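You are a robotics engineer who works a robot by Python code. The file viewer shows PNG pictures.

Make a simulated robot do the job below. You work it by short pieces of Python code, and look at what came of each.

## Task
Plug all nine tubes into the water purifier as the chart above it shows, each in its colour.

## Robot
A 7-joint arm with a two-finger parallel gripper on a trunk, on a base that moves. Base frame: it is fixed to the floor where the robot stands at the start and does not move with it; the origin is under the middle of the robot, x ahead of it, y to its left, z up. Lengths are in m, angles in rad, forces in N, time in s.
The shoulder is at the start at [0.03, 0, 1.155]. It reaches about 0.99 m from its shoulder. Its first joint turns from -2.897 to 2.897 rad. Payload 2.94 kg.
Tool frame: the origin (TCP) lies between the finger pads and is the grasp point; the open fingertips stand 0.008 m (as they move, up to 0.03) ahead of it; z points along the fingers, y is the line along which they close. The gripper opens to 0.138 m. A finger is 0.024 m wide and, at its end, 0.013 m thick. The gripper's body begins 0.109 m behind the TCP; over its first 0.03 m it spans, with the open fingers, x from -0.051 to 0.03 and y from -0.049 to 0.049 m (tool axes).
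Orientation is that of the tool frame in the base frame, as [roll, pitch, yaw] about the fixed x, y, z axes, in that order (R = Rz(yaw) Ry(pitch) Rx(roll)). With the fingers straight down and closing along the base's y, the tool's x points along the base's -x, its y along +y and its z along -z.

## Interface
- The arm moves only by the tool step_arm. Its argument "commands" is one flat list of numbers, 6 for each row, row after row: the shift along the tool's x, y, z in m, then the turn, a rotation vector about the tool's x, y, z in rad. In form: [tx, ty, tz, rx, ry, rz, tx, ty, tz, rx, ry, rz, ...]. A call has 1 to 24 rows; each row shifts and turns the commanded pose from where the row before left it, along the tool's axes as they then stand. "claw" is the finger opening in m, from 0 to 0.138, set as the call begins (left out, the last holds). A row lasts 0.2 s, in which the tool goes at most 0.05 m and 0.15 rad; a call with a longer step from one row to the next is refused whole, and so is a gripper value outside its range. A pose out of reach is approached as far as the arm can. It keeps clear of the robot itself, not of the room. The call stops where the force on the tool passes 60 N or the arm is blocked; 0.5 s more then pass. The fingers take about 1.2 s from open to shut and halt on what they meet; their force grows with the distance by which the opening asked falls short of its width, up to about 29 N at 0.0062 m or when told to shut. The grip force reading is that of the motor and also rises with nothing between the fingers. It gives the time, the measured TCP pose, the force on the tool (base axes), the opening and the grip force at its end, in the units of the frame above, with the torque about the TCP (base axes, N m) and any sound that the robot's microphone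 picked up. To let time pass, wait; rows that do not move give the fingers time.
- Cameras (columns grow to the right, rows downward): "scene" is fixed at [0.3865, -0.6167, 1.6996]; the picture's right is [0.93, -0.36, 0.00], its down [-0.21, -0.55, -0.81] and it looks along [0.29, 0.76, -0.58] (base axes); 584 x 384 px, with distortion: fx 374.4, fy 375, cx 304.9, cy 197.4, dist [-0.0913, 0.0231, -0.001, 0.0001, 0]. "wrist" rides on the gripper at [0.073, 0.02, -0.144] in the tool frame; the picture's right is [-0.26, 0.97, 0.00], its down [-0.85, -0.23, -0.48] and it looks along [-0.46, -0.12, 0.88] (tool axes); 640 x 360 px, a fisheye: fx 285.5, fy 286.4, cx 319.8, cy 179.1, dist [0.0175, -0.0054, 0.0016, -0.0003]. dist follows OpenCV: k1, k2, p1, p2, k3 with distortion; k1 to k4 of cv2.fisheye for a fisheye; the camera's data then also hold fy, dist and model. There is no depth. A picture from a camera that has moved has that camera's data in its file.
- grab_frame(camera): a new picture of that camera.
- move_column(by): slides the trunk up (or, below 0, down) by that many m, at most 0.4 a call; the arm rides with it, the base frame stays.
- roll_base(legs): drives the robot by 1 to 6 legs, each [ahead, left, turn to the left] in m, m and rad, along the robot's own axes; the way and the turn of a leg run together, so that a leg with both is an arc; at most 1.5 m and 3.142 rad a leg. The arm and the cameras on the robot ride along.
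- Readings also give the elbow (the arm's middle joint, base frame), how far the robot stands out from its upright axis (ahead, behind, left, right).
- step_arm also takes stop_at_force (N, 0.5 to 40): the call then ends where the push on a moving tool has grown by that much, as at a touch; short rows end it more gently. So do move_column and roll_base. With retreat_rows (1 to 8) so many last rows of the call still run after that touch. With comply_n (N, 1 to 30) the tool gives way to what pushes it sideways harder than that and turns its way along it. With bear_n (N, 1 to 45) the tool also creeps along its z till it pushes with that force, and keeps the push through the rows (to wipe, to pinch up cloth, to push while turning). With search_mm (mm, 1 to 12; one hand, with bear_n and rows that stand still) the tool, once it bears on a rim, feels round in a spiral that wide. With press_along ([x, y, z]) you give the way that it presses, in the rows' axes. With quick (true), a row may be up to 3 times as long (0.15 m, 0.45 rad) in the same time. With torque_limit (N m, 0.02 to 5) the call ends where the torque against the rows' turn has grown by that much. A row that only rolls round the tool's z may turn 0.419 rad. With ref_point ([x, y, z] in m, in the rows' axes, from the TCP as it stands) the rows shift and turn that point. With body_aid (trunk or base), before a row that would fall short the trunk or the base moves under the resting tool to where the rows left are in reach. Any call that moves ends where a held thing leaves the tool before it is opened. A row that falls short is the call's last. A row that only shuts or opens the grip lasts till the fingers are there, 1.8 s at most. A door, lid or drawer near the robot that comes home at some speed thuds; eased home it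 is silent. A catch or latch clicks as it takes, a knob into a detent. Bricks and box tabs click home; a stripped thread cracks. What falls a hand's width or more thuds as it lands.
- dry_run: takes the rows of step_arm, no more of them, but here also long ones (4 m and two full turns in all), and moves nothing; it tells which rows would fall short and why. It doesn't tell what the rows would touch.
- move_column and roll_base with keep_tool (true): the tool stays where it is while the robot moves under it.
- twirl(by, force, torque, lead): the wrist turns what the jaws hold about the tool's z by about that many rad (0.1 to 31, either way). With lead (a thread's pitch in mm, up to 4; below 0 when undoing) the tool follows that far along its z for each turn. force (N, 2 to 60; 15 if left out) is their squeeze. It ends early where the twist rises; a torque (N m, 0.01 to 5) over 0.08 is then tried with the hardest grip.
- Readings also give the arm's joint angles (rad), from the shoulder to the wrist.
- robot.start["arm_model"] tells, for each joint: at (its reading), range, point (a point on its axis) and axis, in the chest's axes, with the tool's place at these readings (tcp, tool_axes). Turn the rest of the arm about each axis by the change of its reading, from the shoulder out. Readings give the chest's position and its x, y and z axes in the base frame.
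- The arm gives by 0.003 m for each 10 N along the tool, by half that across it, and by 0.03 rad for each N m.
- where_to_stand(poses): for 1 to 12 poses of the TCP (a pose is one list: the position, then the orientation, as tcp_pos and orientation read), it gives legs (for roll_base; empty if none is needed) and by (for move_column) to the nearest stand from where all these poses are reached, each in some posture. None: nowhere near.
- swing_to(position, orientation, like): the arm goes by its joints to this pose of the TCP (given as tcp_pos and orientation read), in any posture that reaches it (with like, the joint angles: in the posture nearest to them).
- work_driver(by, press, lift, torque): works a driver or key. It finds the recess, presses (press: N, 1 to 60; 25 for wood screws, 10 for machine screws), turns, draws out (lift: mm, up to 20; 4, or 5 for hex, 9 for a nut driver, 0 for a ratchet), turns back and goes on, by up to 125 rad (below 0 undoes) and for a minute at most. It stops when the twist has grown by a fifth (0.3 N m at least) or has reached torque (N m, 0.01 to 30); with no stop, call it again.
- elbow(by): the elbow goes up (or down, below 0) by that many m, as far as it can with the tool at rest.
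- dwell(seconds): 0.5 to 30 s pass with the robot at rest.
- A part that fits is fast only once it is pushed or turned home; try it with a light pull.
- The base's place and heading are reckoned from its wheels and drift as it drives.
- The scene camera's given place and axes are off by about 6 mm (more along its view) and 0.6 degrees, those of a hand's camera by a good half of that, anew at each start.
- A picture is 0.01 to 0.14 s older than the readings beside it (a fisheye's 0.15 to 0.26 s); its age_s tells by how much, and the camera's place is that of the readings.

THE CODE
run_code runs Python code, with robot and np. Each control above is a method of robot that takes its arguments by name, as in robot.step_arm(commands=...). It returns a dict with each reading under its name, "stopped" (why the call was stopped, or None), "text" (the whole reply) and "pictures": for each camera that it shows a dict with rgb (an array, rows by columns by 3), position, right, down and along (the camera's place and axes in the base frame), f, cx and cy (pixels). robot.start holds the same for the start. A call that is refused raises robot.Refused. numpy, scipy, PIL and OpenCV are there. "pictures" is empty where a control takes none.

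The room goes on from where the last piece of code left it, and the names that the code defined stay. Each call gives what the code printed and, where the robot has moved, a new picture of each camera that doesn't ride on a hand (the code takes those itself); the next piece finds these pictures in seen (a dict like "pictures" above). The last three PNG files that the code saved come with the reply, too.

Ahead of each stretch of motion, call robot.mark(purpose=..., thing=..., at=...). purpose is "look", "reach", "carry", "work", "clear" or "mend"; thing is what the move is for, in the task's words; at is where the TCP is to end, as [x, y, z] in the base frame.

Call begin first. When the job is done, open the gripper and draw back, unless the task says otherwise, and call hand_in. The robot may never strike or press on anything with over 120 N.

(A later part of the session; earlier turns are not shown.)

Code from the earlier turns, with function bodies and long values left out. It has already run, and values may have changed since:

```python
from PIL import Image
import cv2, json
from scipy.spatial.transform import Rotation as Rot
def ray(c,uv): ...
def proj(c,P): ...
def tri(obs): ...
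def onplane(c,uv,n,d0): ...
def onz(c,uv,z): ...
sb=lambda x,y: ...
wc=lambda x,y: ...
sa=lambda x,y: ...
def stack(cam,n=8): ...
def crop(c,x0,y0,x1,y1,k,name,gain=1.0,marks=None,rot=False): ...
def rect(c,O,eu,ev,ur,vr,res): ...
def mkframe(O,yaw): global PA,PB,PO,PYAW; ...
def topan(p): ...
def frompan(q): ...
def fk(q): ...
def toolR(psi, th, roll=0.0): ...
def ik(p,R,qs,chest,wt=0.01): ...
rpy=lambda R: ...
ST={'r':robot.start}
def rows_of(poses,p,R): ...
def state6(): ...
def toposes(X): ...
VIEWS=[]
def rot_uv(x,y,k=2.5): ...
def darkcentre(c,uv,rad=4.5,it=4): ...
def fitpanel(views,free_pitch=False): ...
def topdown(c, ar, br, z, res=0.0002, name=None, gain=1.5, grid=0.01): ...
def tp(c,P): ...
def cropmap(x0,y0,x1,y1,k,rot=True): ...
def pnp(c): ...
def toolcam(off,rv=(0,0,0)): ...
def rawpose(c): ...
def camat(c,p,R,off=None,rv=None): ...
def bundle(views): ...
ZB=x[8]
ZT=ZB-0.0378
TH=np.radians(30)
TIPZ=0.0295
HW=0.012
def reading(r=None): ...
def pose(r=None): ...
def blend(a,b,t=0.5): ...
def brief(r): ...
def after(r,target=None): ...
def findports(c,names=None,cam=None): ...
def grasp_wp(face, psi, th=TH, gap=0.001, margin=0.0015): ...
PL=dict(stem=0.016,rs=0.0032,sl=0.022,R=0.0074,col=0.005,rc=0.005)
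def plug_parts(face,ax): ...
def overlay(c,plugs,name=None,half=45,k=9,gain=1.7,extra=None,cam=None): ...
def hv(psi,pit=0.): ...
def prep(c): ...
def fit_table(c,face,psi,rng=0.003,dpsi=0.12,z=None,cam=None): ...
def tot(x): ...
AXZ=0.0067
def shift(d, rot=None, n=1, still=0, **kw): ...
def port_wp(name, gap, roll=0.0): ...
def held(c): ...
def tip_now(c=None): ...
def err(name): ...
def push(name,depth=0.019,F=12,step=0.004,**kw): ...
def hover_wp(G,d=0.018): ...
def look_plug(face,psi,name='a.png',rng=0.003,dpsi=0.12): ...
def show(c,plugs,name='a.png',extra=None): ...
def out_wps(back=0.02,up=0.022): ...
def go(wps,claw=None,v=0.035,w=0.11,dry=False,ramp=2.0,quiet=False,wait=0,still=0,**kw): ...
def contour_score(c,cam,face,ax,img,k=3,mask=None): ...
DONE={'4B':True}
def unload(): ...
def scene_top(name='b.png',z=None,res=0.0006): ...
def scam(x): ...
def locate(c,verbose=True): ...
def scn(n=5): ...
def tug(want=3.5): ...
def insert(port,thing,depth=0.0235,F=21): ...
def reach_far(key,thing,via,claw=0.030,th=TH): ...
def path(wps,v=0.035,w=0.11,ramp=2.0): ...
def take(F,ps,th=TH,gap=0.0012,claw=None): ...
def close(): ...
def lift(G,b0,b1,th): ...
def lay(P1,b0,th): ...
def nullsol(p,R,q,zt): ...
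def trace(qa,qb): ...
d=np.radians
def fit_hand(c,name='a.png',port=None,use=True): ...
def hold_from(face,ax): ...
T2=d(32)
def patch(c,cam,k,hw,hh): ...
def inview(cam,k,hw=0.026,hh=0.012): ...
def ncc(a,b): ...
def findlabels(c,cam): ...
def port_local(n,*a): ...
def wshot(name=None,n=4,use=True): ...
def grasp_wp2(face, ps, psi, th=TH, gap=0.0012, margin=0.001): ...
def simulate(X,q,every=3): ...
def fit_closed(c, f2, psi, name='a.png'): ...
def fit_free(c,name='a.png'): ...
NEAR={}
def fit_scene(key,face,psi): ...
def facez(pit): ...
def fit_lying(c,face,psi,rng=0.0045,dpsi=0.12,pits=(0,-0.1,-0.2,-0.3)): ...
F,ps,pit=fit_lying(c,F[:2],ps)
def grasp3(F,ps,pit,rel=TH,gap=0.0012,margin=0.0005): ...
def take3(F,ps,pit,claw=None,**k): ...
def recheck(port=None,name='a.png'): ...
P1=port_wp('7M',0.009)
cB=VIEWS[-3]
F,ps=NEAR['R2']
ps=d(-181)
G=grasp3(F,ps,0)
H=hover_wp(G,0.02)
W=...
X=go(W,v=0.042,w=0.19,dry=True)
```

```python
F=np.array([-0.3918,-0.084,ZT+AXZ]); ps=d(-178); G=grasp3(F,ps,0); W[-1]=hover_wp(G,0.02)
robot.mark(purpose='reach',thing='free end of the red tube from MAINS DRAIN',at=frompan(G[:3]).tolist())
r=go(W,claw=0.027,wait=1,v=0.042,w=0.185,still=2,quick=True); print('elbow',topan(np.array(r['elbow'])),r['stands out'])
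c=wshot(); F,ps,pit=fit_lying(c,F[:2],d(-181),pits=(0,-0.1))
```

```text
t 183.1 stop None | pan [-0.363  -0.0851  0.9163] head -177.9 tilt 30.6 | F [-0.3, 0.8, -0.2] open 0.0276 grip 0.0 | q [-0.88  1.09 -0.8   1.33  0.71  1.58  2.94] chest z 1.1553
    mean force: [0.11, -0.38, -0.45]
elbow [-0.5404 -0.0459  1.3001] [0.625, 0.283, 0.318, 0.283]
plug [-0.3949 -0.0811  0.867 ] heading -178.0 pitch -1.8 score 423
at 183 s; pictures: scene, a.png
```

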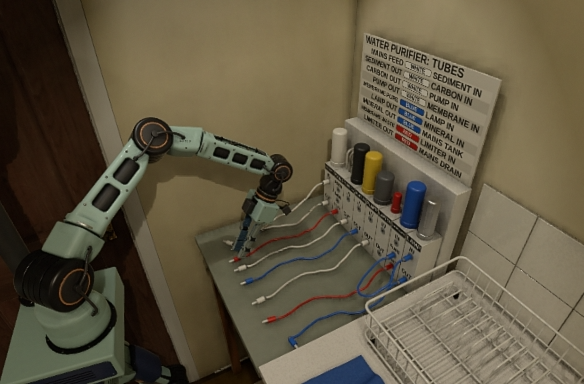

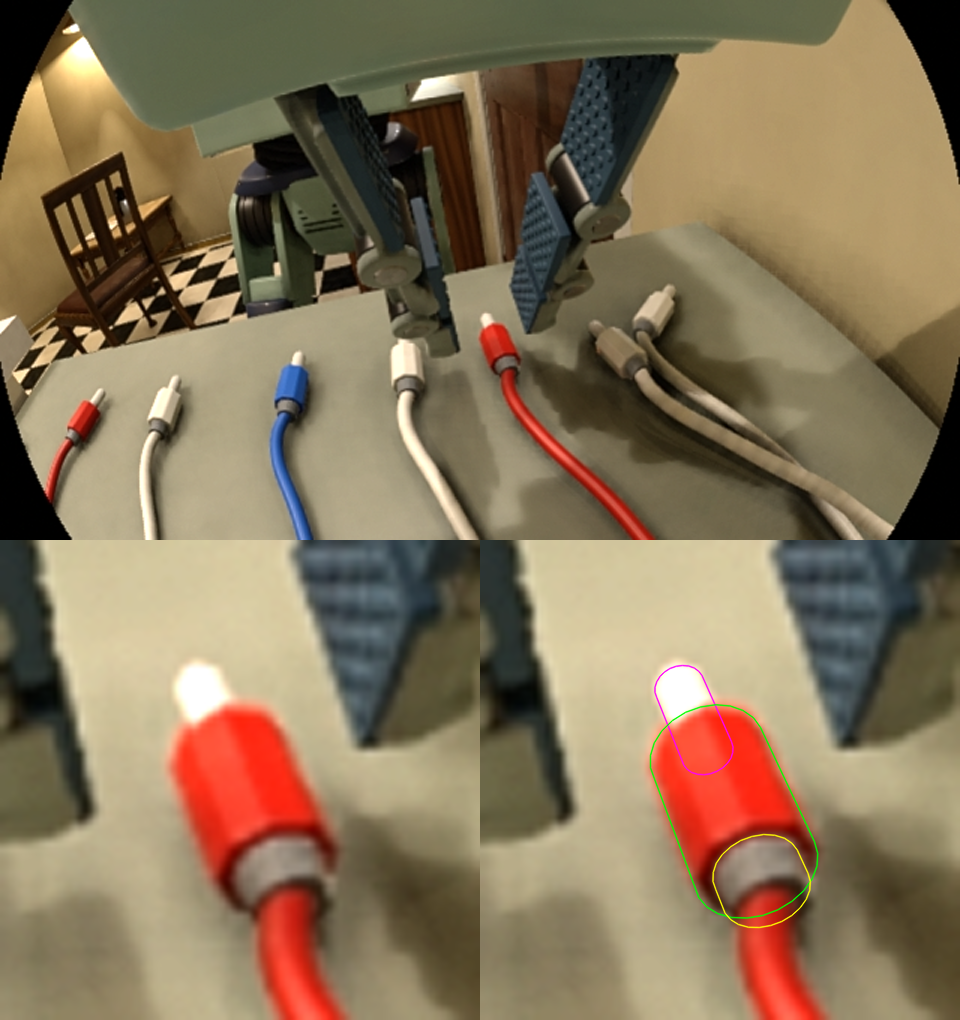

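```python
def settle_hold():
    c=wshot(); fa,ax=fit_free(c,None); ST['face'],ST['ax']=fa,ax; ST['face0'],ST['ax0']=fa.copy(),ax.copy(); return c
G,ok=take3(F,ps,pit)
if ok:
    settle_hold(); P1=port_wp('6B',0.009); print(P1)
    W=[(-0.34,-0.095,0.955,d(-165),d(28)),(-0.245,-0.215,1.01,d(-105),d(28)),(-0.135,-0.29,0.99,d(-38),d(30)),P1+[-0.012,-0.001,0.01,-0.03,0,0],P1]
    robot.mark(purpose='carry',thing='red tube to LIMITER OUT',at=frompan(P1[:3]).tolist())
    r=go(W,v=0.04,w=0.175,still=2,quick=True)
    c=recheck('6B')
```

```text
t 184.3 stop None | pan [-0.3675 -0.0795  0.8933] head -178.0 tilt 28.5 | F [0.1, 0.4, -0.3] open 0.0276 grip 0.0 | q [-0.91  1.09 -0.8   1.39  0.74  1.5   2.94] chest z 1.1553
in hand [-0.0105  0.      0.0355] plug pitch in hand 30.1
closed 0.0148 28.8 [0.8, -0.3, 0.4]
up -1.0 pitch -0.1 along -1.1 yaw 0.8 side 0.4 score 283
[-0.051  -0.3003  0.9244 -0.0137  0.5283  0.    ]
t 190.0 stop None | pan [-0.0509 -0.3006  0.9243] head -0.8 tilt 30.4 | F [0.1, 0.2, 0.5] open 0.0148 grip 29.1 | q [-0.01  0.94  0.09  1.26 -0.06  0.41 -0.03] chest z 1.1537
    mean force: [0.31, 0.06, -0.2]
located by 10 ports, shift mm [ 0.8 -0.4 -0. ] deg [-0.1   0.16 -0.05] rms px 0.09
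up 0.2 pitch -0.9 along -1.3 yaw -5.1 side -0.1 score 289
tip rel. port mm [-10.6411  -3.1746  -0.2077] plug axis off deg [-5.0687 -0.9991]
at 190 s; pictures: scene, a.png
```

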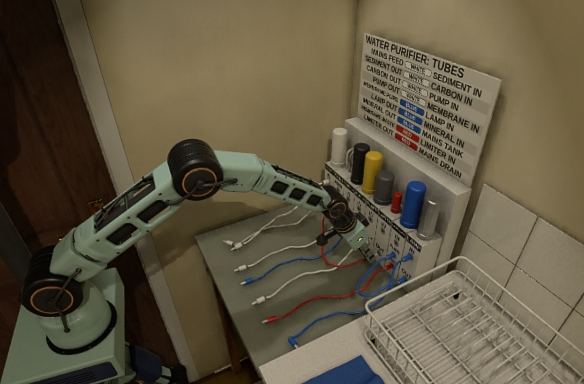

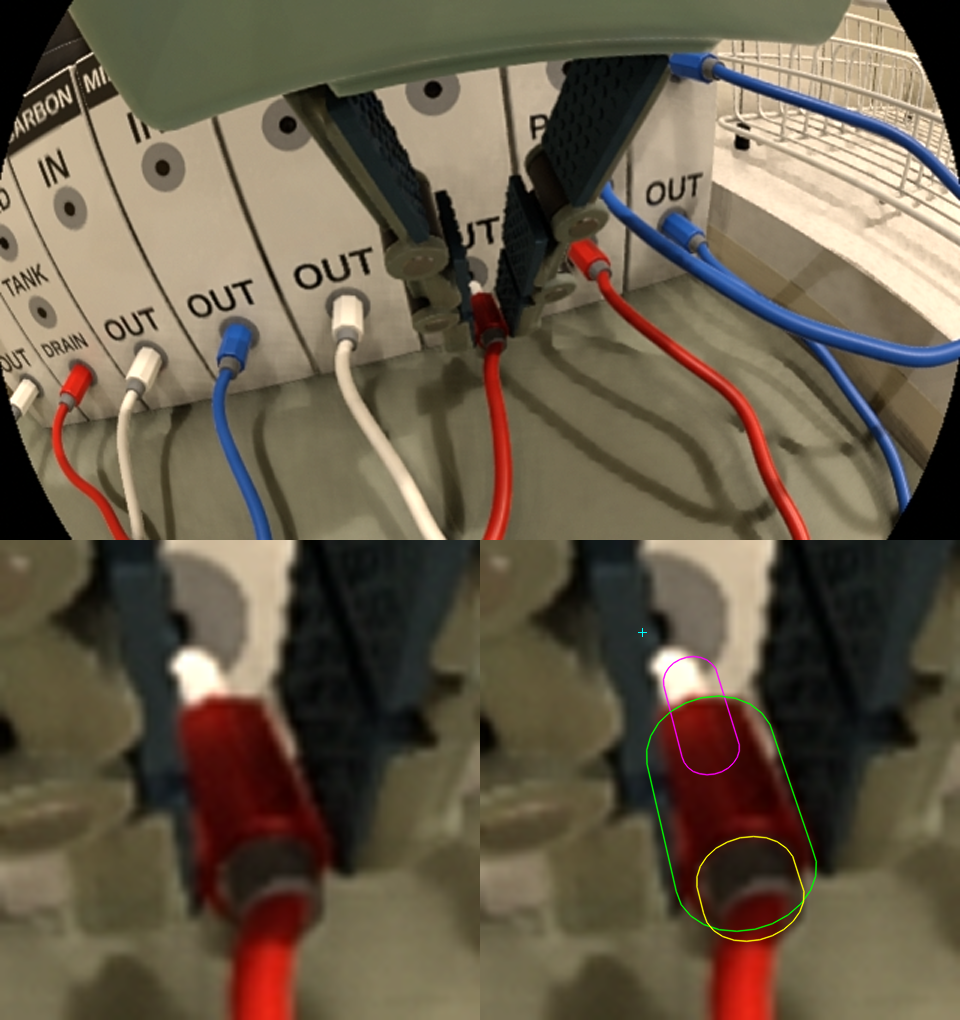

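```python
def contour_score(c,cam,face,ax,img,k=3,mask=None):
    parts=[proj(cam,P) for P in plug_parts(face,ax)]; hulls=[cv2.convexHull(p.astype(np.float32))[:,0] for p in parts]
    cp=np.array(cam['position']); order=np.argsort([np.linalg.norm(face+s*ax-cp) for s in (0.008,-0.011,-0.0245)])
    tot=0
    for j,i in enumerate(order):
        h=hulls[i].astype(float); h=np.vstack([h,h[:1]]); d_=np.r_[0,np.cumsum(np.linalg.norm(np.diff(h,axis=0),axis=1))]
        s=np.linspace(0,d_[-1],60,endpoint=False); P=np.c_[np.interp(s,d_,h[:,0]),np.interp(s,d_,h[:,1])]
        t=np.roll(P,-1,0)-np.roll(P,1,0); t/=np.linalg.norm(t,axis=1)[:,None]; n=np.c_[t[:,1],-t[:,0]]
        n*=np.sign(((P-P.mean(0))*n).sum(1))[:,None]
        wv=np.ones(60)
        for H in [hulls[i2] for i2 in order[:j]]+([mask] if mask is not None else []):
            wv*=np.clip([-cv2.pointPolygonTest(H,(float(x),float(y)),True) for x,y in P],0,1)
        smp=lambda Q:cv2.remap(img,((Q[None,:,0]+.5)*k-.5).astype(np.float32),((Q[None,:,1]+.5)*k-.5).astype(np.float32),cv2.INTER_LINEAR)[0]
        D=smp(P-0.8*n)-smp(P+0.8*n); g_=np.linalg.norm(D,axis=1); g_=np.minimum(g_,2.0+0.3*g_)
        if i==0: g_=g_*np.sign(D.mean(1))*2.5
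        tot+=(wv*g_).sum()*d_[-1]/60
    return tot
def refit(c,port=None,name='a.png'):
    fa,ax=fit_free(c,None); ST['face'],ST['ax']=fa,ax
    show(c,[held(c)],name,extra=None if port is None else [frompan(port_local(port)+[0,0,ZB])])
    if port: print('tip rel. port mm',err(port)*1000,'plug axis off deg',np.degrees([held(c)[1]@PB,held(c)[1][2]]))
refit(c,'6B')
```

```text
up 0.2 pitch 1.2 along -0.9 yaw -2.3 side -0.1 score 338
tip rel. port mm [-10.0789  -1.5413   1.023 ] plug axis off deg [-2.3118  1.0998]
at 190 s; pictures: a.png
```

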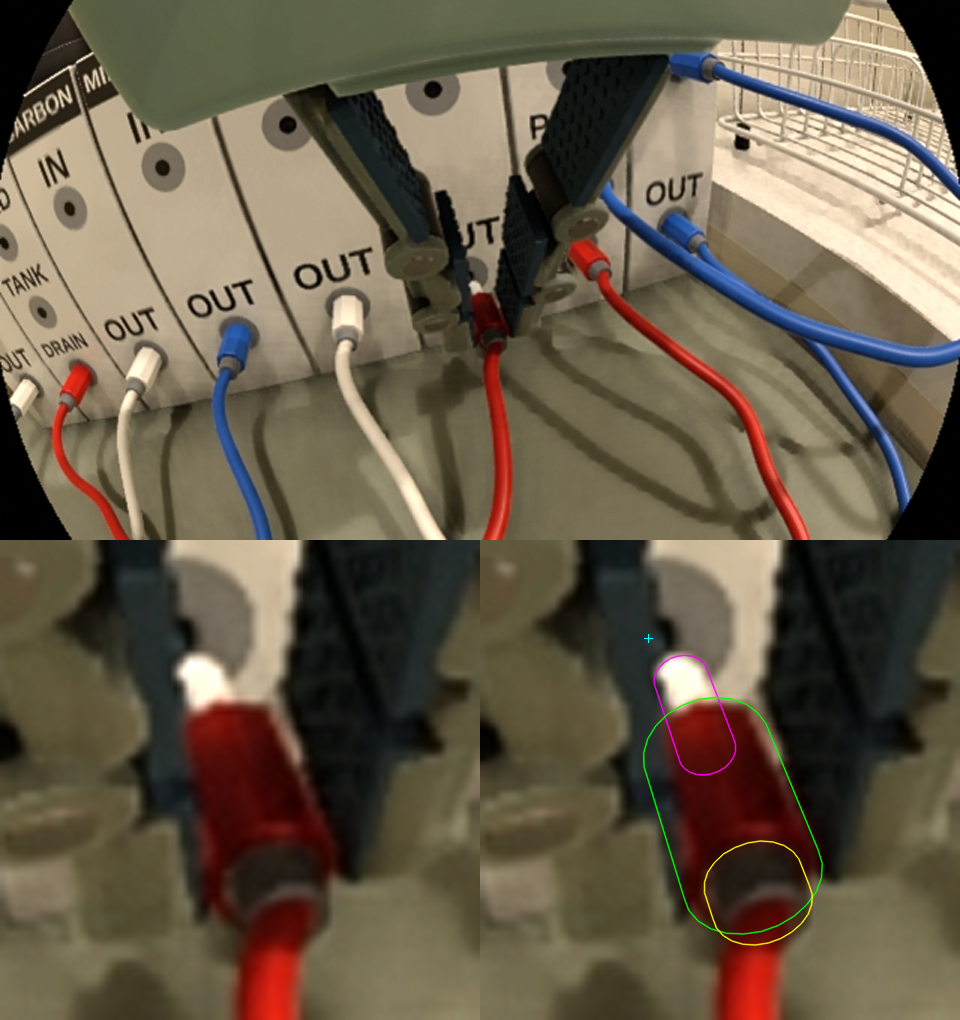

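```python
def push(name,depth=0.019,F=12,step=0.004,**kw):
    p,R=pose(); e=err(name); ax=R@ST['ax']; rv=np.cross(ax,PA); R2=Rot.from_rotvec(rv*0.7).as_matrix()@R
    tipoff=R2@(ST['face']+PL['stem']*ST['ax']); a0=e[0]; n=int(np.ceil((depth-a0)/step)); pts=[]
    for i in range(1,n+1):
        a=a0+(depth-a0)*i/n; pts.append((frompan(port_local(name)+[a,0,ZB])-tipoff,R2))
    r=robot.step_arm(commands=rows_of(pts,p,R).ravel().tolist(),stop_at_force=F,**kw); after(r,pts[-1]); brief(r); print('tip rel. port mm',err(name)*1000); return r
def reach_near(key,thing,psi,via,claw=0.027,rel=TH,run=True,pits=(0,-0.1)):
    F,ps=NEAR[key]; G=grasp3(F,psi,0,rel); W=out_wps(0.025,0.03)+via+[hover_wp(G,0.02)]
    w=0.145
    while len(path(W,0.042,w,2.0))>21: w+=0.005
    X=go(W,v=0.042,w=w,dry=True); q=simulate(X,np.array(ST['r']['joint angles']),7)
    if not run: return
    robot.mark(purpose='reach',thing=thing,at=frompan(G[:3]).tolist())
    r=go(W,claw=claw,wait=1,v=0.042,w=w,still=2,quick=bool(w>0.146)); print('elbow',topan(np.array(r['elbow'])))
    c=wshot(); return fit_lying(c,F[:2],psi,pits=pits)
NEAR['B2']=(np.array([-0.394,-0.1845,ZT+AXZ]),d(177))
if insert('6B','red tube into LIMITER OUT'):
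    F,ps,pit=reach_near('B2','free end of the blue tube from MINERAL OUT',d(177),[(-0.17,-0.25,1.04,d(35),d(27)),(-0.29,-0.19,1.02,d(115),d(27)),(-0.342,-0.183,0.96,d(167),TH)])
```

```text
t 192.1 stop None | pan [-0.0277 -0.2997  0.9251] head 1.0 tilt 28.2 | F [-19.0, -3.1, 4.6] open 0.0148 grip 29.2 | q [-0.    1.04  0.11  1.05 -0.07  0.57 -0.06] chest z 1.1544
    heard: snap
tip rel. port mm [12.3982  0.4757  0.1257]
t 192.9 stop None | pan [-0.0268 -0.2992  0.9258] head 1.0 tilt 29.6 | F [-0.8, 0.0, 1.7] open 0.0148 grip 28.8 | q [ 0.    1.01  0.11  1.11 -0.07  0.51 -0.07] chest z 1.1546
pull -0.8 N after 12.5 mm asked, hand moved -0.9 mm
21 rows; every row is in reach
0 [-0.    0.98  0.11  1.15 -0.07  0.5  -0.06] elbow [-0.49 -0.29  1.33] wrist [-0.17 -0.3   1.17] err 0.000
7 [ 0.51  0.65  0.71  1.61  0.01  0.77 -1.07] elbow [-0.6  -0.38  1.43] wrist [-0.28 -0.33  1.28] err 0.000
14 [ 0.47  0.9   0.92  1.42 -0.27  1.34 -1.97] elbow [-0.54 -0.4   1.36] wrist [-0.23 -0.29  1.25] err 0.000
20 [ 0.31  1.1   0.92  1.45 -0.6   1.48 -2.51] elbow [-0.49 -0.37  1.3 ] wrist [-0.23 -0.19  1.15] err 0.000
t 198.1 stop None | pan [-0.364  -0.1863  0.9135] head -183.2 tilt 30.1 | F [-0.6, 0.4, 0.0] open 0.0275 grip 0.1 | q [ 0.32  1.1   0.92  1.46 -0.6   1.48 -2.52] chest z 1.1546
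    mean force: [-0.75, -0.07, -0.46]
elbow [-0.4921 -0.3711  1.3007]
plug [-0.3971 -0.1828  0.867 ] heading 178.7 pitch -0.5 score 478
at 198 s; pictures: scene, a.png
```

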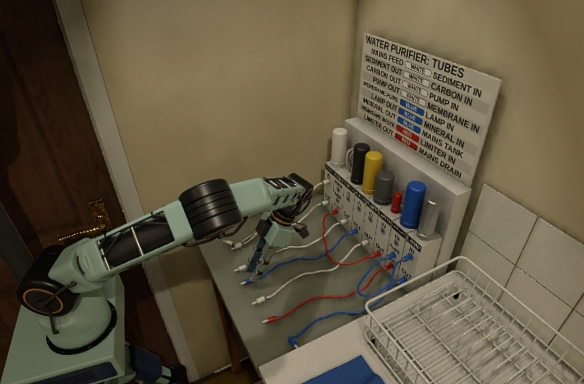

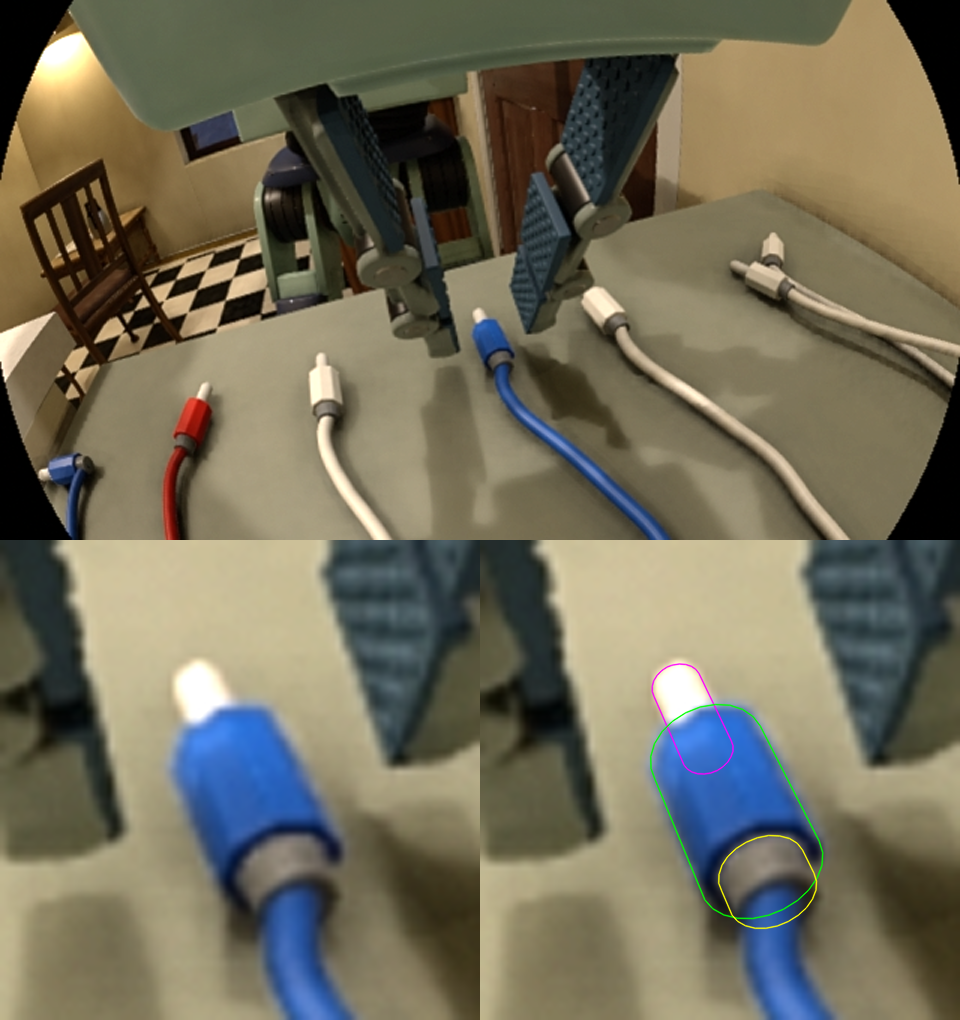

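```python
G,ok=take3(F,ps,pit,rel=T2)
if ok:
    settle_hold(); P1=port_wp('2M',0.009); print(P1)
    W=[(-0.34,-0.172,0.955,d(165),d(30)),(-0.245,-0.085,1.02,d(105),d(30)),(-0.135,-0.058,1.015,d(38),d(32)),P1+[-0.012,0.001,0.01,0.03,0,0],P1]
    robot.mark(purpose='carry',thing='blue tube to MAINS TANK',at=frompan(P1[:3]).tolist())
    r=go(W,v=0.04,w=0.175,still=2,quick=True); print('elbow',topan(np.array(r['elbow'])))
    c=recheck('2M')
```

```text
t 199.2 stop None | pan [-0.3717 -0.1843  0.8917] head -181.2 tilt 31.3 | F [0.6, -0.4, 0.0] open 0.0275 grip 0.2 | q [ 0.3   1.13  0.9   1.46 -0.62  1.47 -2.52] chest z 1.1546
in hand [-0.0088  0.      0.035 ] plug pitch in hand 31.9
closed 0.0148 29.0 [-0.4, -0.7, 0.0]
up -0.5 pitch -0.1 along -1.0 yaw 0.3 side 0.1 score 319
[-0.05   -0.06    0.9687 -0.0052  0.5585  0.    ]
t 205.2 stop None | pan [-0.0512 -0.0602  0.9697] head -0.3 tilt 32.0 | F [0.6, 0.0, 1.0] open 0.0148 grip 29.3 | q [-0.54  0.95 -0.18  1.13 -0.06  0.54  0.39] chest z 1.1547
    mean force: [0.03, 0.16, -0.27]
elbow [-0.509  -0.1355  1.3387]
located by 13 ports, shift mm [ 0.3 -0.1  0.2] deg [-0.14 -0.16  0.02] rms px 0.11
up -0.6 pitch 1.9 along -0.6 yaw 0.0 side 0.1 score 343
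tip rel. port mm [-10.7393   0.0651   2.1504] plug axis off deg [0.0561 2.0883]
at 205 s; pictures: scene, a.png
```

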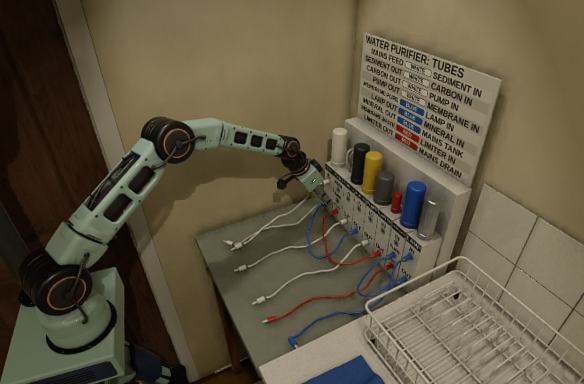

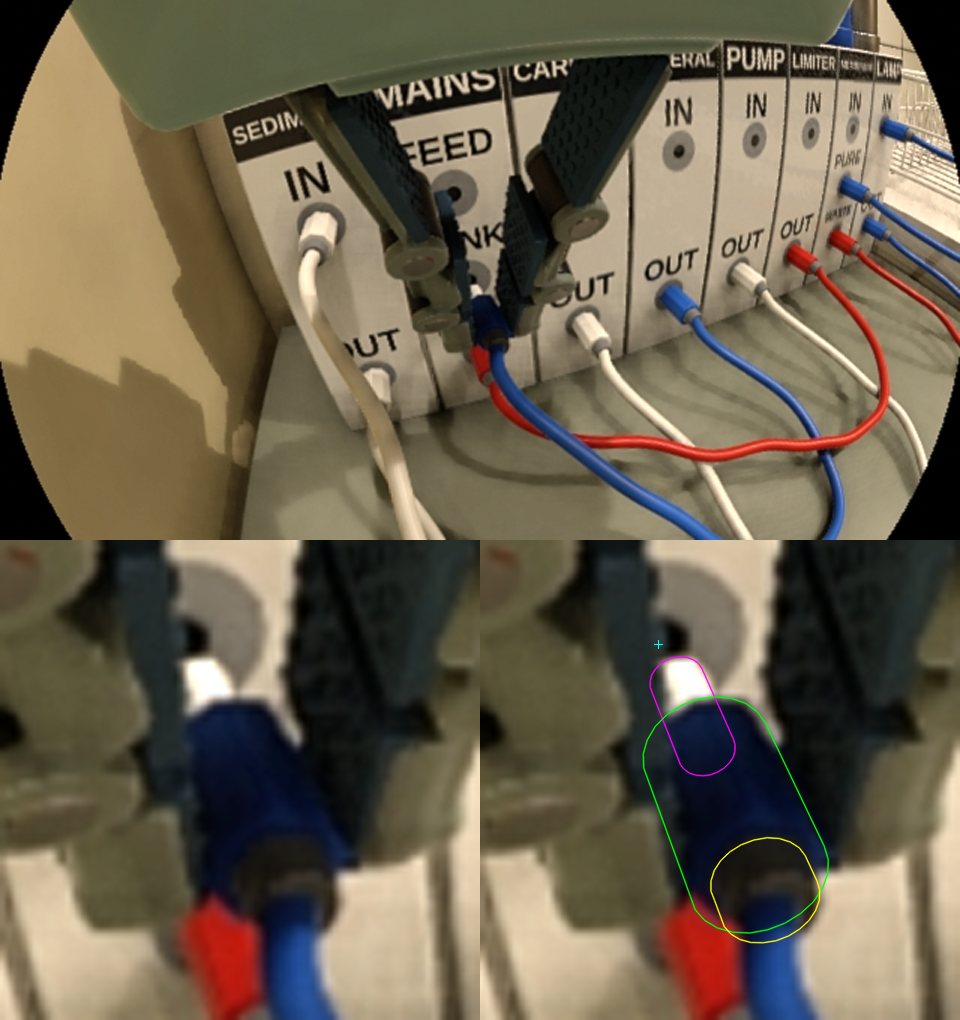

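```python
ok=insert('2M','blue tube into MAINS TANK')
near=[v for v in VIEWS if topan(v['tcp'])[0]<-0.25 and v['tcp'][2]<0.95]
for i,v in enumerate(near): print(i,topan(v['tcp']),v['open'])
ims=[topdown(near[i]['cam'],(-0.41,-0.24),(-0.07,0.05),ZT+0.005,res=0.00025) for i in (3,4,7)]
Image.fromarray(np.hstack(ims)).save('a.png')
```

```text
t 207.7 stop stopped in row 9: the force on the tool changed by as much as was asked; the commanded pose now lies on the row's line, as far along as the tool got | pan [-0.0259 -0.0604  0.9685] head -0.3 tilt 29.6 | F [-3.9, -1.6, 2.7] open 0.0148 grip 29.0 | q [-0.49  1.06 -0.14  0.89 -0.04  0.7   0.35] chest z 1.1549
    stopped in row 9: the force on the tool changed by as much as was asked; the commanded pose now lies on the row's line, as far along as the tool got
tip rel. port mm [13.3341 -0.2247 -1.2899]
0 [-0.3038  0.0355  0.9162] 0.0277
1 [-0.3079  0.0398  0.8911] 0.0277
2 [-0.3082  0.0398  0.8925] 0.015
3 [-0.3132  0.0437  0.8904] 0.0228
4 [-0.3112  0.0419  0.8934] 0.0152
5 [-0.3326 -0.3799  0.9167] 0.025
6 [-0.3453 -0.3787  0.8946] 0.015
7 [-0.363  -0.0851  0.9163] 0.0276
8 [-0.3674 -0.0797  0.8933] 0.0148
9 [-0.364  -0.1863  0.9135] 0.0275
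10 [-0.3718 -0.1842  0.8917] 0.0148
at 208 s; pictures: scene, a.png
```

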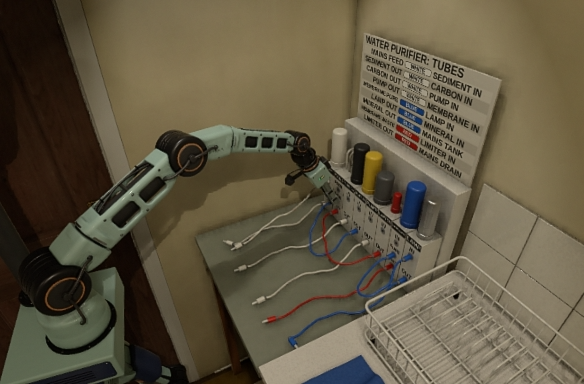

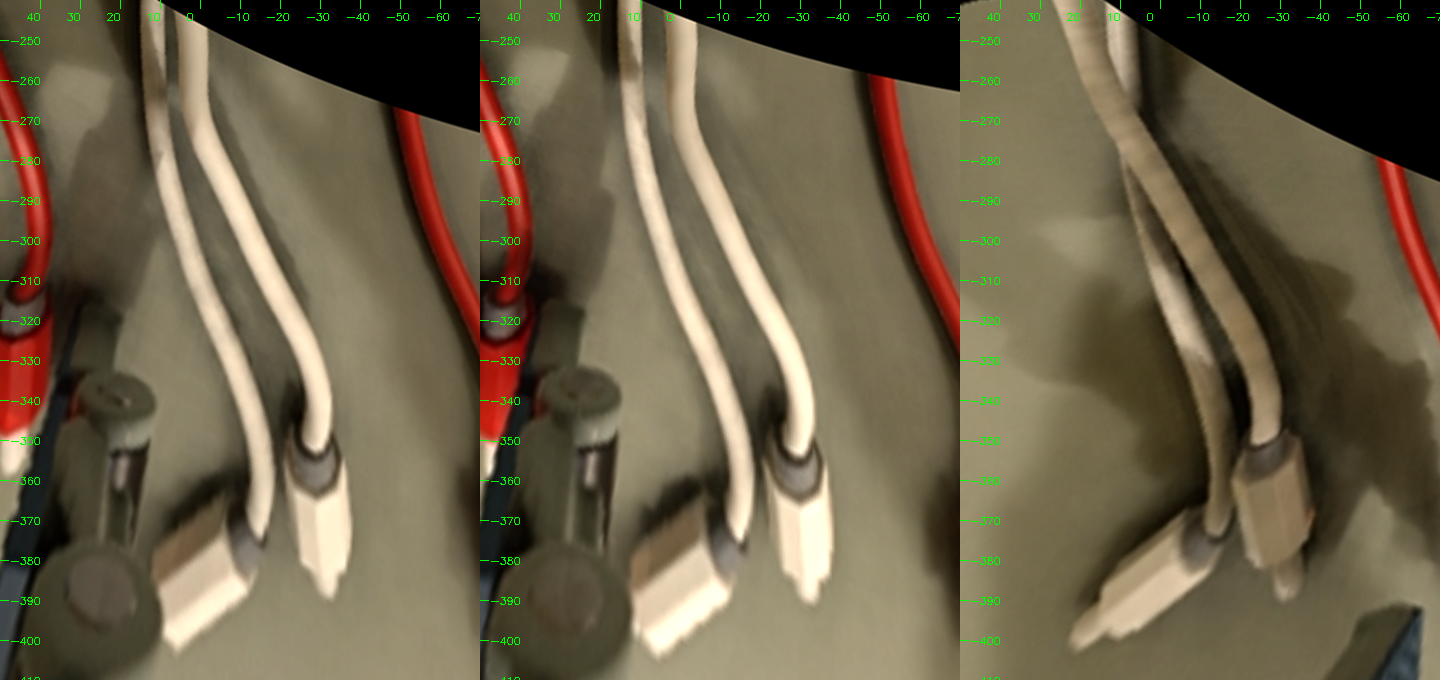

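```python
c=wshot(); p,R=pose(); print('tcp',topan(p),'front corner',topan(p+R@[-0.012,0,0.0295]),'tip',err('2M')*1000)
home=(frompan(port_local('2M')+[-0.001,0,ZB]),PA)
a_=overlay(c,[held(c)],None,half=32,k=7,gain=2.6); b_=overlay(c,[home],None,half=32,k=7,gain=2.6)
Image.fromarray(np.vstack([a_,b_])).save('a.png')
def depth_of(c,port,mask=None):
    ss=np.arange(-8,2.1,0.25); P0=frompan(port_local(port)+[0,0,ZB]); img=prep(c)
    old=PL['stem']; PL['stem']=0.0016
    sc=[contour_score(c,c['cam'],P0+PA*s*1e-3,PA,img,mask=mask) for s in ss]; PL['stem']=old; return ss[int(np.argmax(sc))],round(max(sc))
for k in ('1T','3B','4B','5B','2M'): print(k,depth_of(c,k))
```

```text
located by 16 ports, shift mm [0.2 0.4 0. ] deg [-0.04 -0.02 -0.03] rms px 0.11
tcp [-0.0265 -0.0601  0.969 ] front corner [-0.0015 -0.0602  0.9493] tip [12.787   0.1228 -0.7891]
1T (np.float64(-0.25), 373)
3B (np.float64(-0.75), 295)
4B (np.float64(-1.0), 225)
5B (np.float64(0.0), 209)
2M (np.float64(-4.5), 238)
at 208 s; pictures: a.png
```

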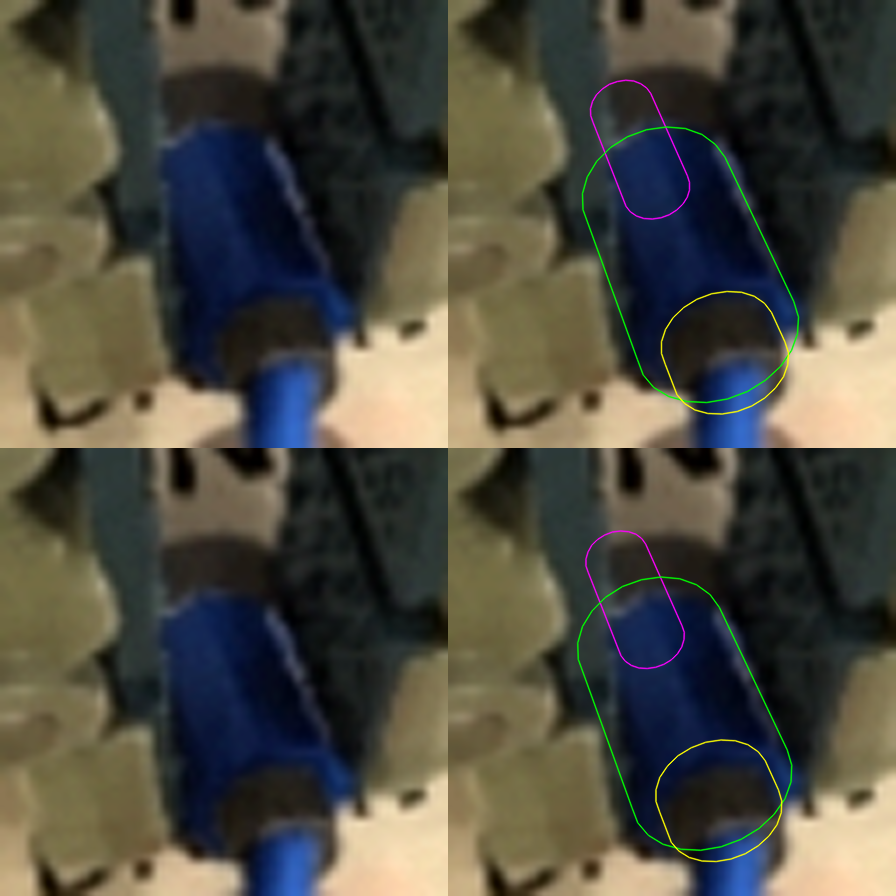

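```python
robot.mark(purpose='mend',thing='blue tube at MAINS TANK',at=(pose()[0]-PA*0.004).tolist())
r=shift([-0.002,0,0],n=1); print('eased')
p,R=reading(); ST['est']=(p,R); face=frompan(port_local('2M')+[-0.004,0,ZB])
rows=[np.zeros(6),np.r_[R.T@(-PA*0.004),0,0,0],np.zeros(6),np.zeros(6)]
r=robot.step_arm(commands=np.array(rows).ravel().tolist(),claw=0.021); after(r,(p-PA*0.004,R)); brief(r)
c=wshot(); p,R=pose(); print('front corner',topan(p+R@[-0.012,0,0.0295]),depth_of(c,'2M'))
show(c,[(face,PA)])
```

```text
t 208.2 stop None | pan [-0.0263 -0.0603  0.9681] head -0.3 tilt 30.6 | F [-1.6, -1.3, 0.7] open 0.0148 grip 28.9 | q [-0.5   1.05 -0.15  0.93 -0.05  0.66  0.36] chest z 1.1549
eased
t 209.6 stop None | pan [-0.0303 -0.0584  0.9676] head -0.3 tilt 30.6 | F [0.0, 0.6, -0.3] open 0.0204 grip 0.1 | q [-0.51  1.03 -0.16  0.96 -0.05  0.65  0.36] chest z 1.1535
    mean force: [-0.35, 0.18, -0.15]
located by 18 ports, shift mm [-0.3  0.3  0.1] deg [-0.04 -0.04 -0.09] rms px 0.13
front corner [-0.0055 -0.0582  0.9486] (np.float64(-3.75), 271)
at 210 s; pictures: scene, a.png
```

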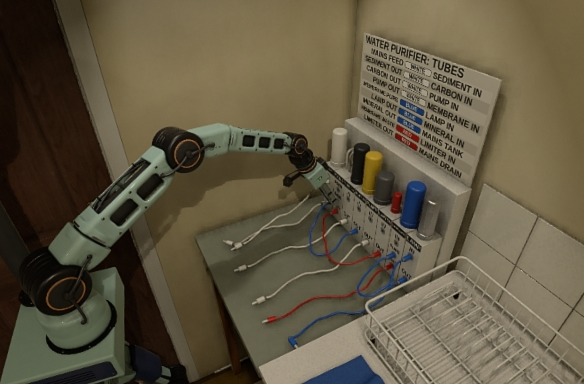

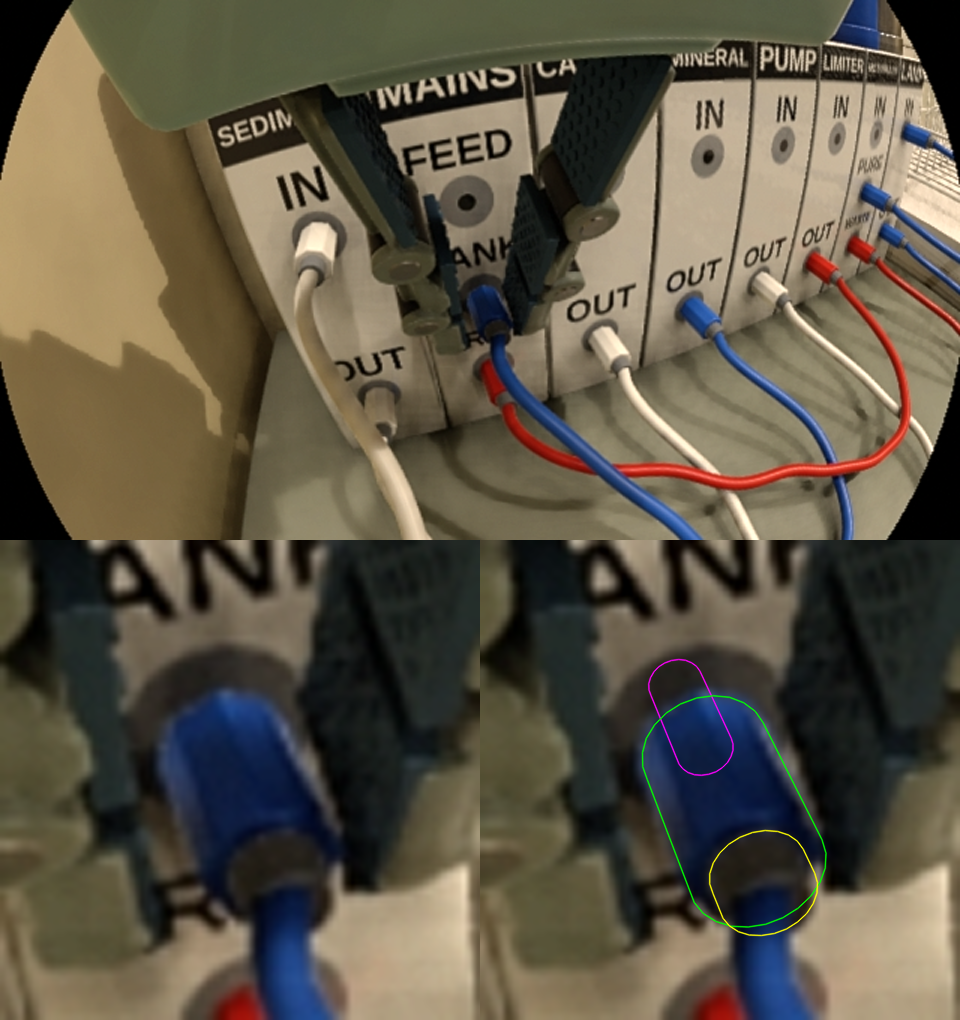

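```python
r=shift([-0.0005,-0.0018,-0.001],n=1); hold_from(frompan(port_local('2M')+[-0.00375,0,ZB]),PA)
r=robot.step_arm(commands=[0]*6,claw=0.0); after(r,pose()); print(r['opening'],r['contact_force'])
robot.mark(purpose='work',thing='blue tube into MAINS TANK',at=(pose()[0]+PA*0.004).tolist())
r=shift([0.013,0,0],n=4,stop_at_force=23); ST['est']=reading(); DONE['2M']='snap' in r['text']
if DONE['2M']: tug()
c=wshot(); print({k:depth_of(c,k) for k in ('1T','3B','4B','2M')})
```

```text
t 210.2 stop None | pan [-0.0315 -0.0602  0.9664] head -0.3 tilt 30.6 | F [0.0, -0.5, 0.5] open 0.0204 grip 0.0 | q [-0.5   1.03 -0.16  0.97 -0.05  0.64  0.36] chest z 1.1535
in hand [-0.0118  0.      0.0344] plug pitch in hand 30.6
0.0154 [-0.2, 0.8, -0.2]
t 212.0 stop None | pan [-0.0291 -0.0591  0.9673] head -0.5 tilt 29.4 | F [-20.9, -3.0, 4.6] open 0.0148 grip 28.6 | q [-0.49  1.07 -0.15  0.88 -0.04  0.71  0.35] chest z 1.1542
    heard: snap
t 212.7 stop None | pan [-0.0296 -0.0593  0.9669] head -0.2 tilt 30.9 | F [3.5, 2.9, -0.4] open 0.0148 grip 29.5 | q [-0.5   1.03 -0.15  0.96 -0.05  0.64  0.36] chest z 1.1555
pull 3.9 N after 13.0 mm asked, hand moved 0.5 mm
located by 17 ports, shift mm [ 1.2 -0.7 -0.2] deg [-0.02  0.22  0.02] rms px 0.15
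{'1T': (np.float64(0.75), 373), '3B': (np.float64(-1.0), 295), '4B': (np.float64(-1.0), 228), '2M': (np.float64(0.0), 194)}
at 213 s; pictures: scene
```

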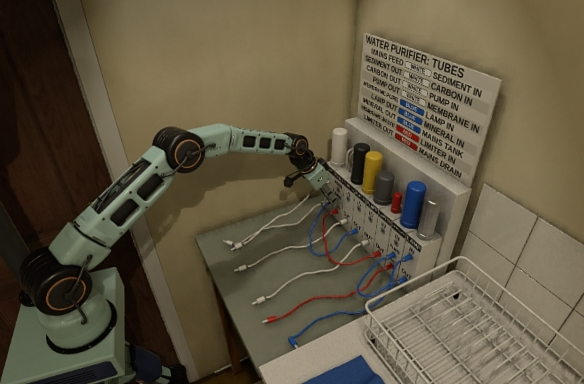

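```python
for i in (4,7):
    a=fit_lying(near[i],(-0.374,-0.030),d(187),pits=(-0.1,-0.2)); b=fit_lying(near[i],(-0.389,0.009),d(122),pits=(0,))
    if i==7: NEAR['W1']=(a[0],a[1]); pW1=a[2]; NEAR['W3']=(b[0],b[1])
fit_lying(near[7],(-0.374,-0.030),d(187),pits=(-0.1,-0.2))
F,ps=NEAR['W1']; G=grasp3(F,ps-2*np.pi,pW1)
W=out_wps(0.025,0.04)+[(-0.17,-0.14,1.07,d(-35),d(27)),(-0.28,-0.13,1.04,d(-115),d(24)),(-0.335,-0.045,0.97,d(-165),d(21)),hover_wp(G,0.02)]
X=go(W,v=0.042,w=0.18,dry=True); q=simulate(X,np.array(ST['r']['joint angles']),3)
```

```text
plug [-0.3714 -0.0299  0.8669] heading 188.2 pitch -8.4 score 346
plug [-0.3861  0.0094  0.867 ] heading 124.3 pitch 0.1 score 290
plug [-0.3722 -0.031   0.8669] heading 184.6 pitch -8.5 score 437
plug [-0.3867  0.0062  0.867 ] heading 128.9 pitch -0.4 score 428
plug [-0.3722 -0.031   0.8669] heading 184.6 pitch -8.5 score 437
21 rows; every row is in reach
0 [-0.5   1.   -0.15  0.99 -0.05  0.65  0.36] elbow [-0.5  -0.14  1.32] wrist [-0.17 -0.06  1.21] err 0.000
3 [-0.63  0.72 -0.3   1.32 -0.08  0.67  0.58] elbow [-0.57 -0.14  1.4 ] wrist [-0.24 -0.07  1.29] err 0.000
6 [-0.84  0.65 -0.53  1.42 -0.11  0.9   1.12] elbow [-0.6  -0.11  1.42] wrist [-0.27 -0.06  1.31] err 0.000
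9 [-0.92  0.75 -0.65  1.32 -0.02  1.19  1.6 ] elbow [-0.6  -0.08  1.4 ] wrist [-0.26 -0.02  1.31] err 0.000
12 [-0.91  0.85 -0.71  1.22  0.14  1.43  2.02] elbow [-0.58 -0.07  1.37] wrist [-0.24 -0.02  1.29] err 0.000
15 [-0.9   0.91 -0.74  1.21  0.35  1.55  2.48] elbow [-0.57 -0.06  1.36] wrist [-0.23 -0.03  1.27] err 0.000
18 [-0.95  0.97 -0.75  1.3   0.6   1.48  2.97] elbow [-0.57 -0.04  1.34] wrist [-0.24 -0.02  1.21] err 0.000
20 [-0.99  1.07 -0.82  1.33  0.76  1.46  3.  ] elbow [-0.57 -0.02  1.31] wrist [-0.24 -0.02  1.17] err 0.000
at 213 s; pictures: scene, a.png
```

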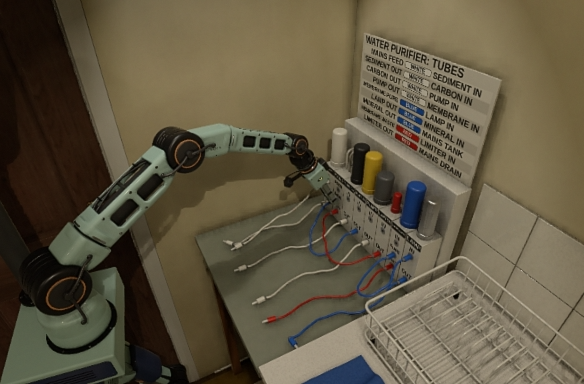

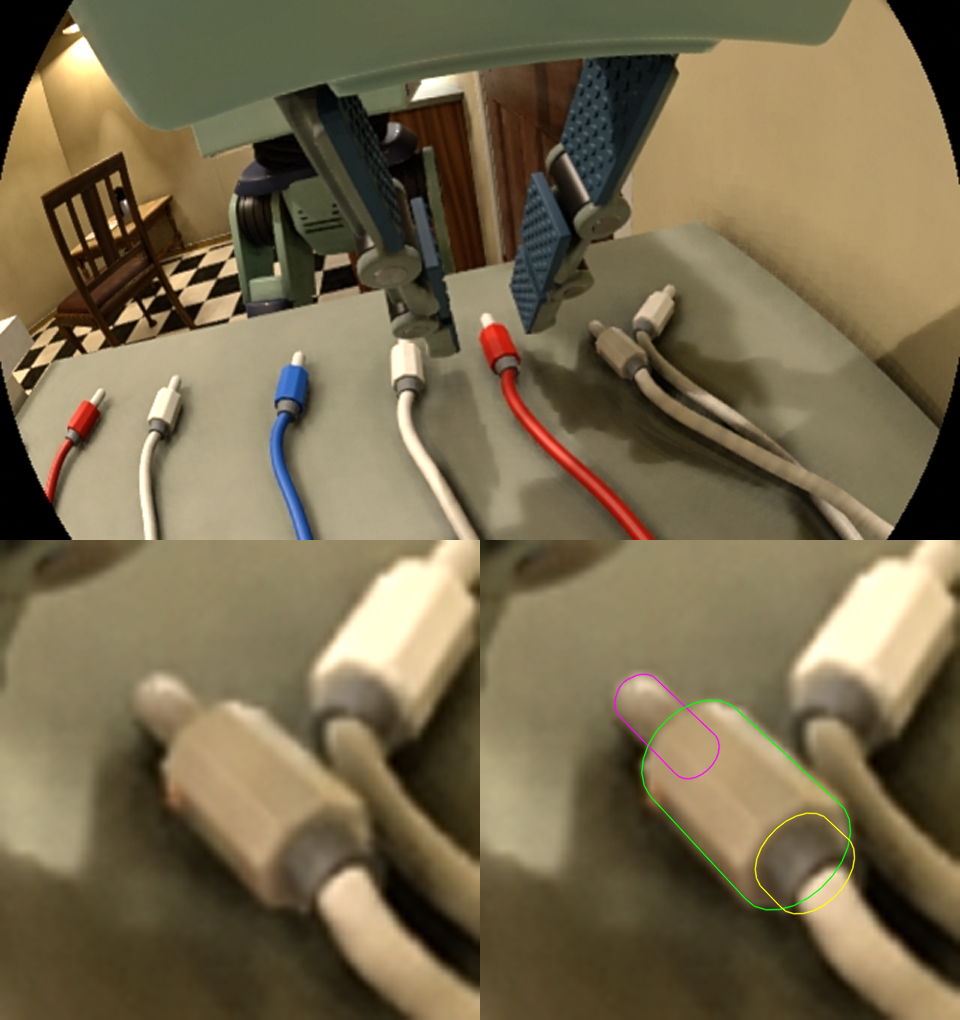

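```python
G=grasp3(F,d(-169),pW1,rel=T2,margin=0.002); W[-2]=(-0.335,-0.045,0.97,d(-160),d(23)); W[-1]=hover_wp(G,0.024)
robot.mark(purpose='reach',thing='free end of the white tube from SEDIMENT IN',at=frompan(G[:3]).tolist())
X=path(W,0.042,0.175,2); print(len(X)); simulate(X,np.array(ST['r']['joint angles']),30)
r=go(W,claw=0.025,wait=1,v=0.042,w=0.175,still=2,quick=True); print('elbow',topan(np.array(r['elbow'])),r['stands out'])
c=wshot(); F,ps,pit=fit_lying(c,F[:2],d(-174),pits=(-0.1,-0.2))
```

```text
21
0 [-0.5   1.   -0.15  0.99 -0.05  0.65  0.36] elbow [-0.5  -0.14  1.32] wrist [-0.17 -0.06  1.21] err 0.000
20 [-0.93  1.06 -0.71  1.24  0.63  1.49  2.99] elbow [-0.56 -0.03  1.31] wrist [-0.23 -0.    1.17] err 0.000
t 218.3 stop None | pan [-0.3442 -0.0252  0.9166] head -169.0 tilt 23.9 | F [0.2, -0.1, 0.1] open 0.0248 grip 0.1 | q [-0.93  1.06 -0.7   1.25  0.63  1.49  3.  ] chest z 1.1544
    mean force: [-0.06, -0.06, -0.56]
elbow [-0.5568 -0.0354  1.3107] [0.608, 0.283, 0.366, 0.283]
plug [-0.3722 -0.0308  0.8669] heading -173.8 pitch -9.9 score 424
at 218 s; pictures: scene, a.png
```

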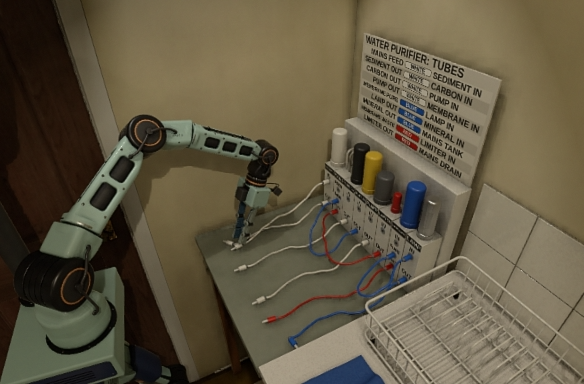

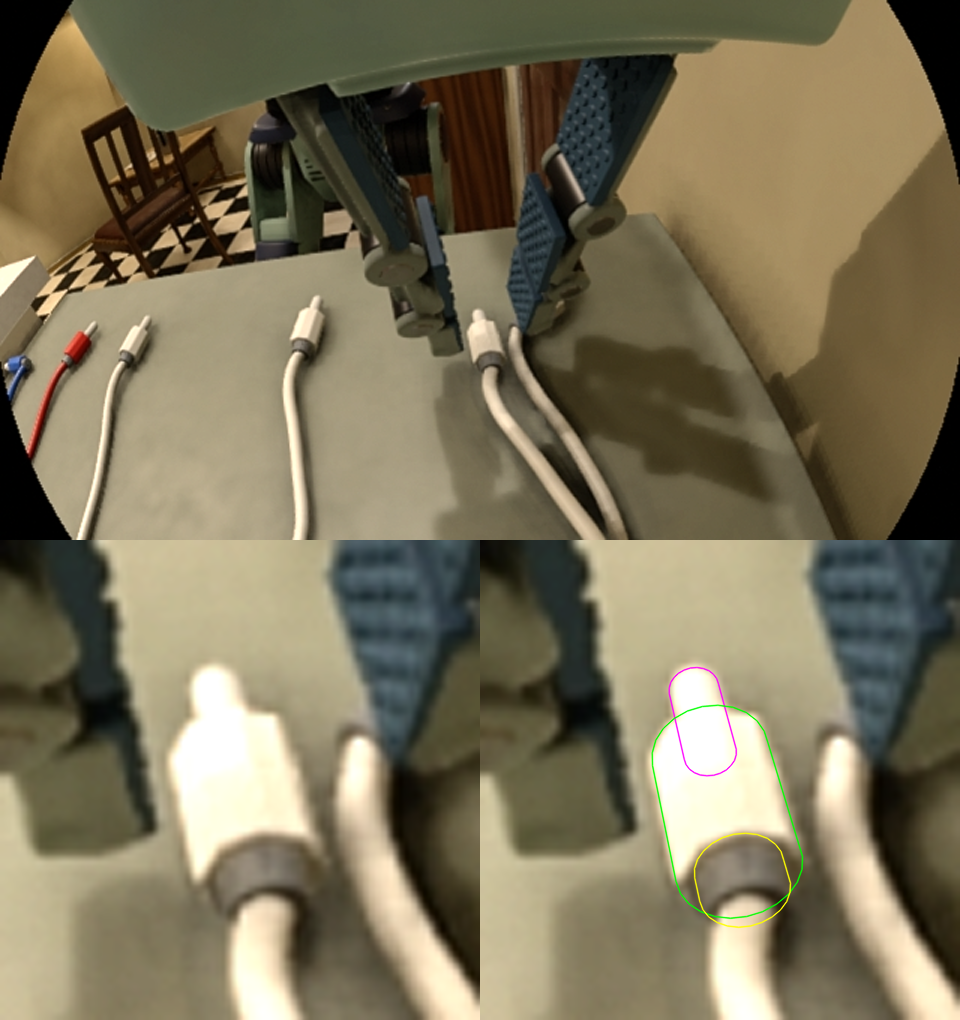

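```python
G=grasp3(F,d(-170),pit,rel=T2,margin=0.0); A=G+[0,0,0.007,0,0]; B=A+[0.002,-0.026,0,0,0]; C=G+[0.003,-0.021,0.001,0,0]
r=go([A+[0,0,0.006,0,0],A,A+[0.0005,-0.008,0,0,0],B,B+[0,0.002,-0.002,0,0],C],v=0.008,ramp=1,still=2); print('elbow',topan(np.array(r['elbow'])))
c=wshot(); F,ps,pit=fit_lying(c,F[:2]+[0.001,-0.02],d(-174),pits=(-0.1,-0.2))
```

```text
t 220.4 stop None | pan [-0.3475 -0.0487  0.897 ] head -169.8 tilt 22.1 | F [-0.3, -1.1, 5.1] open 0.0242 grip 0.1 | q [-0.94  1.05 -0.73  1.36  0.66  1.39  2.93] chest z 1.1572
    mean force: [-0.16, -1.0, 5.14]
elbow [-0.5568 -0.0339  1.315 ]
plug [-0.3656 -0.0496  0.8669] heading -170.9 pitch -8.1 score 508
at 220 s; pictures: scene, a.png
```

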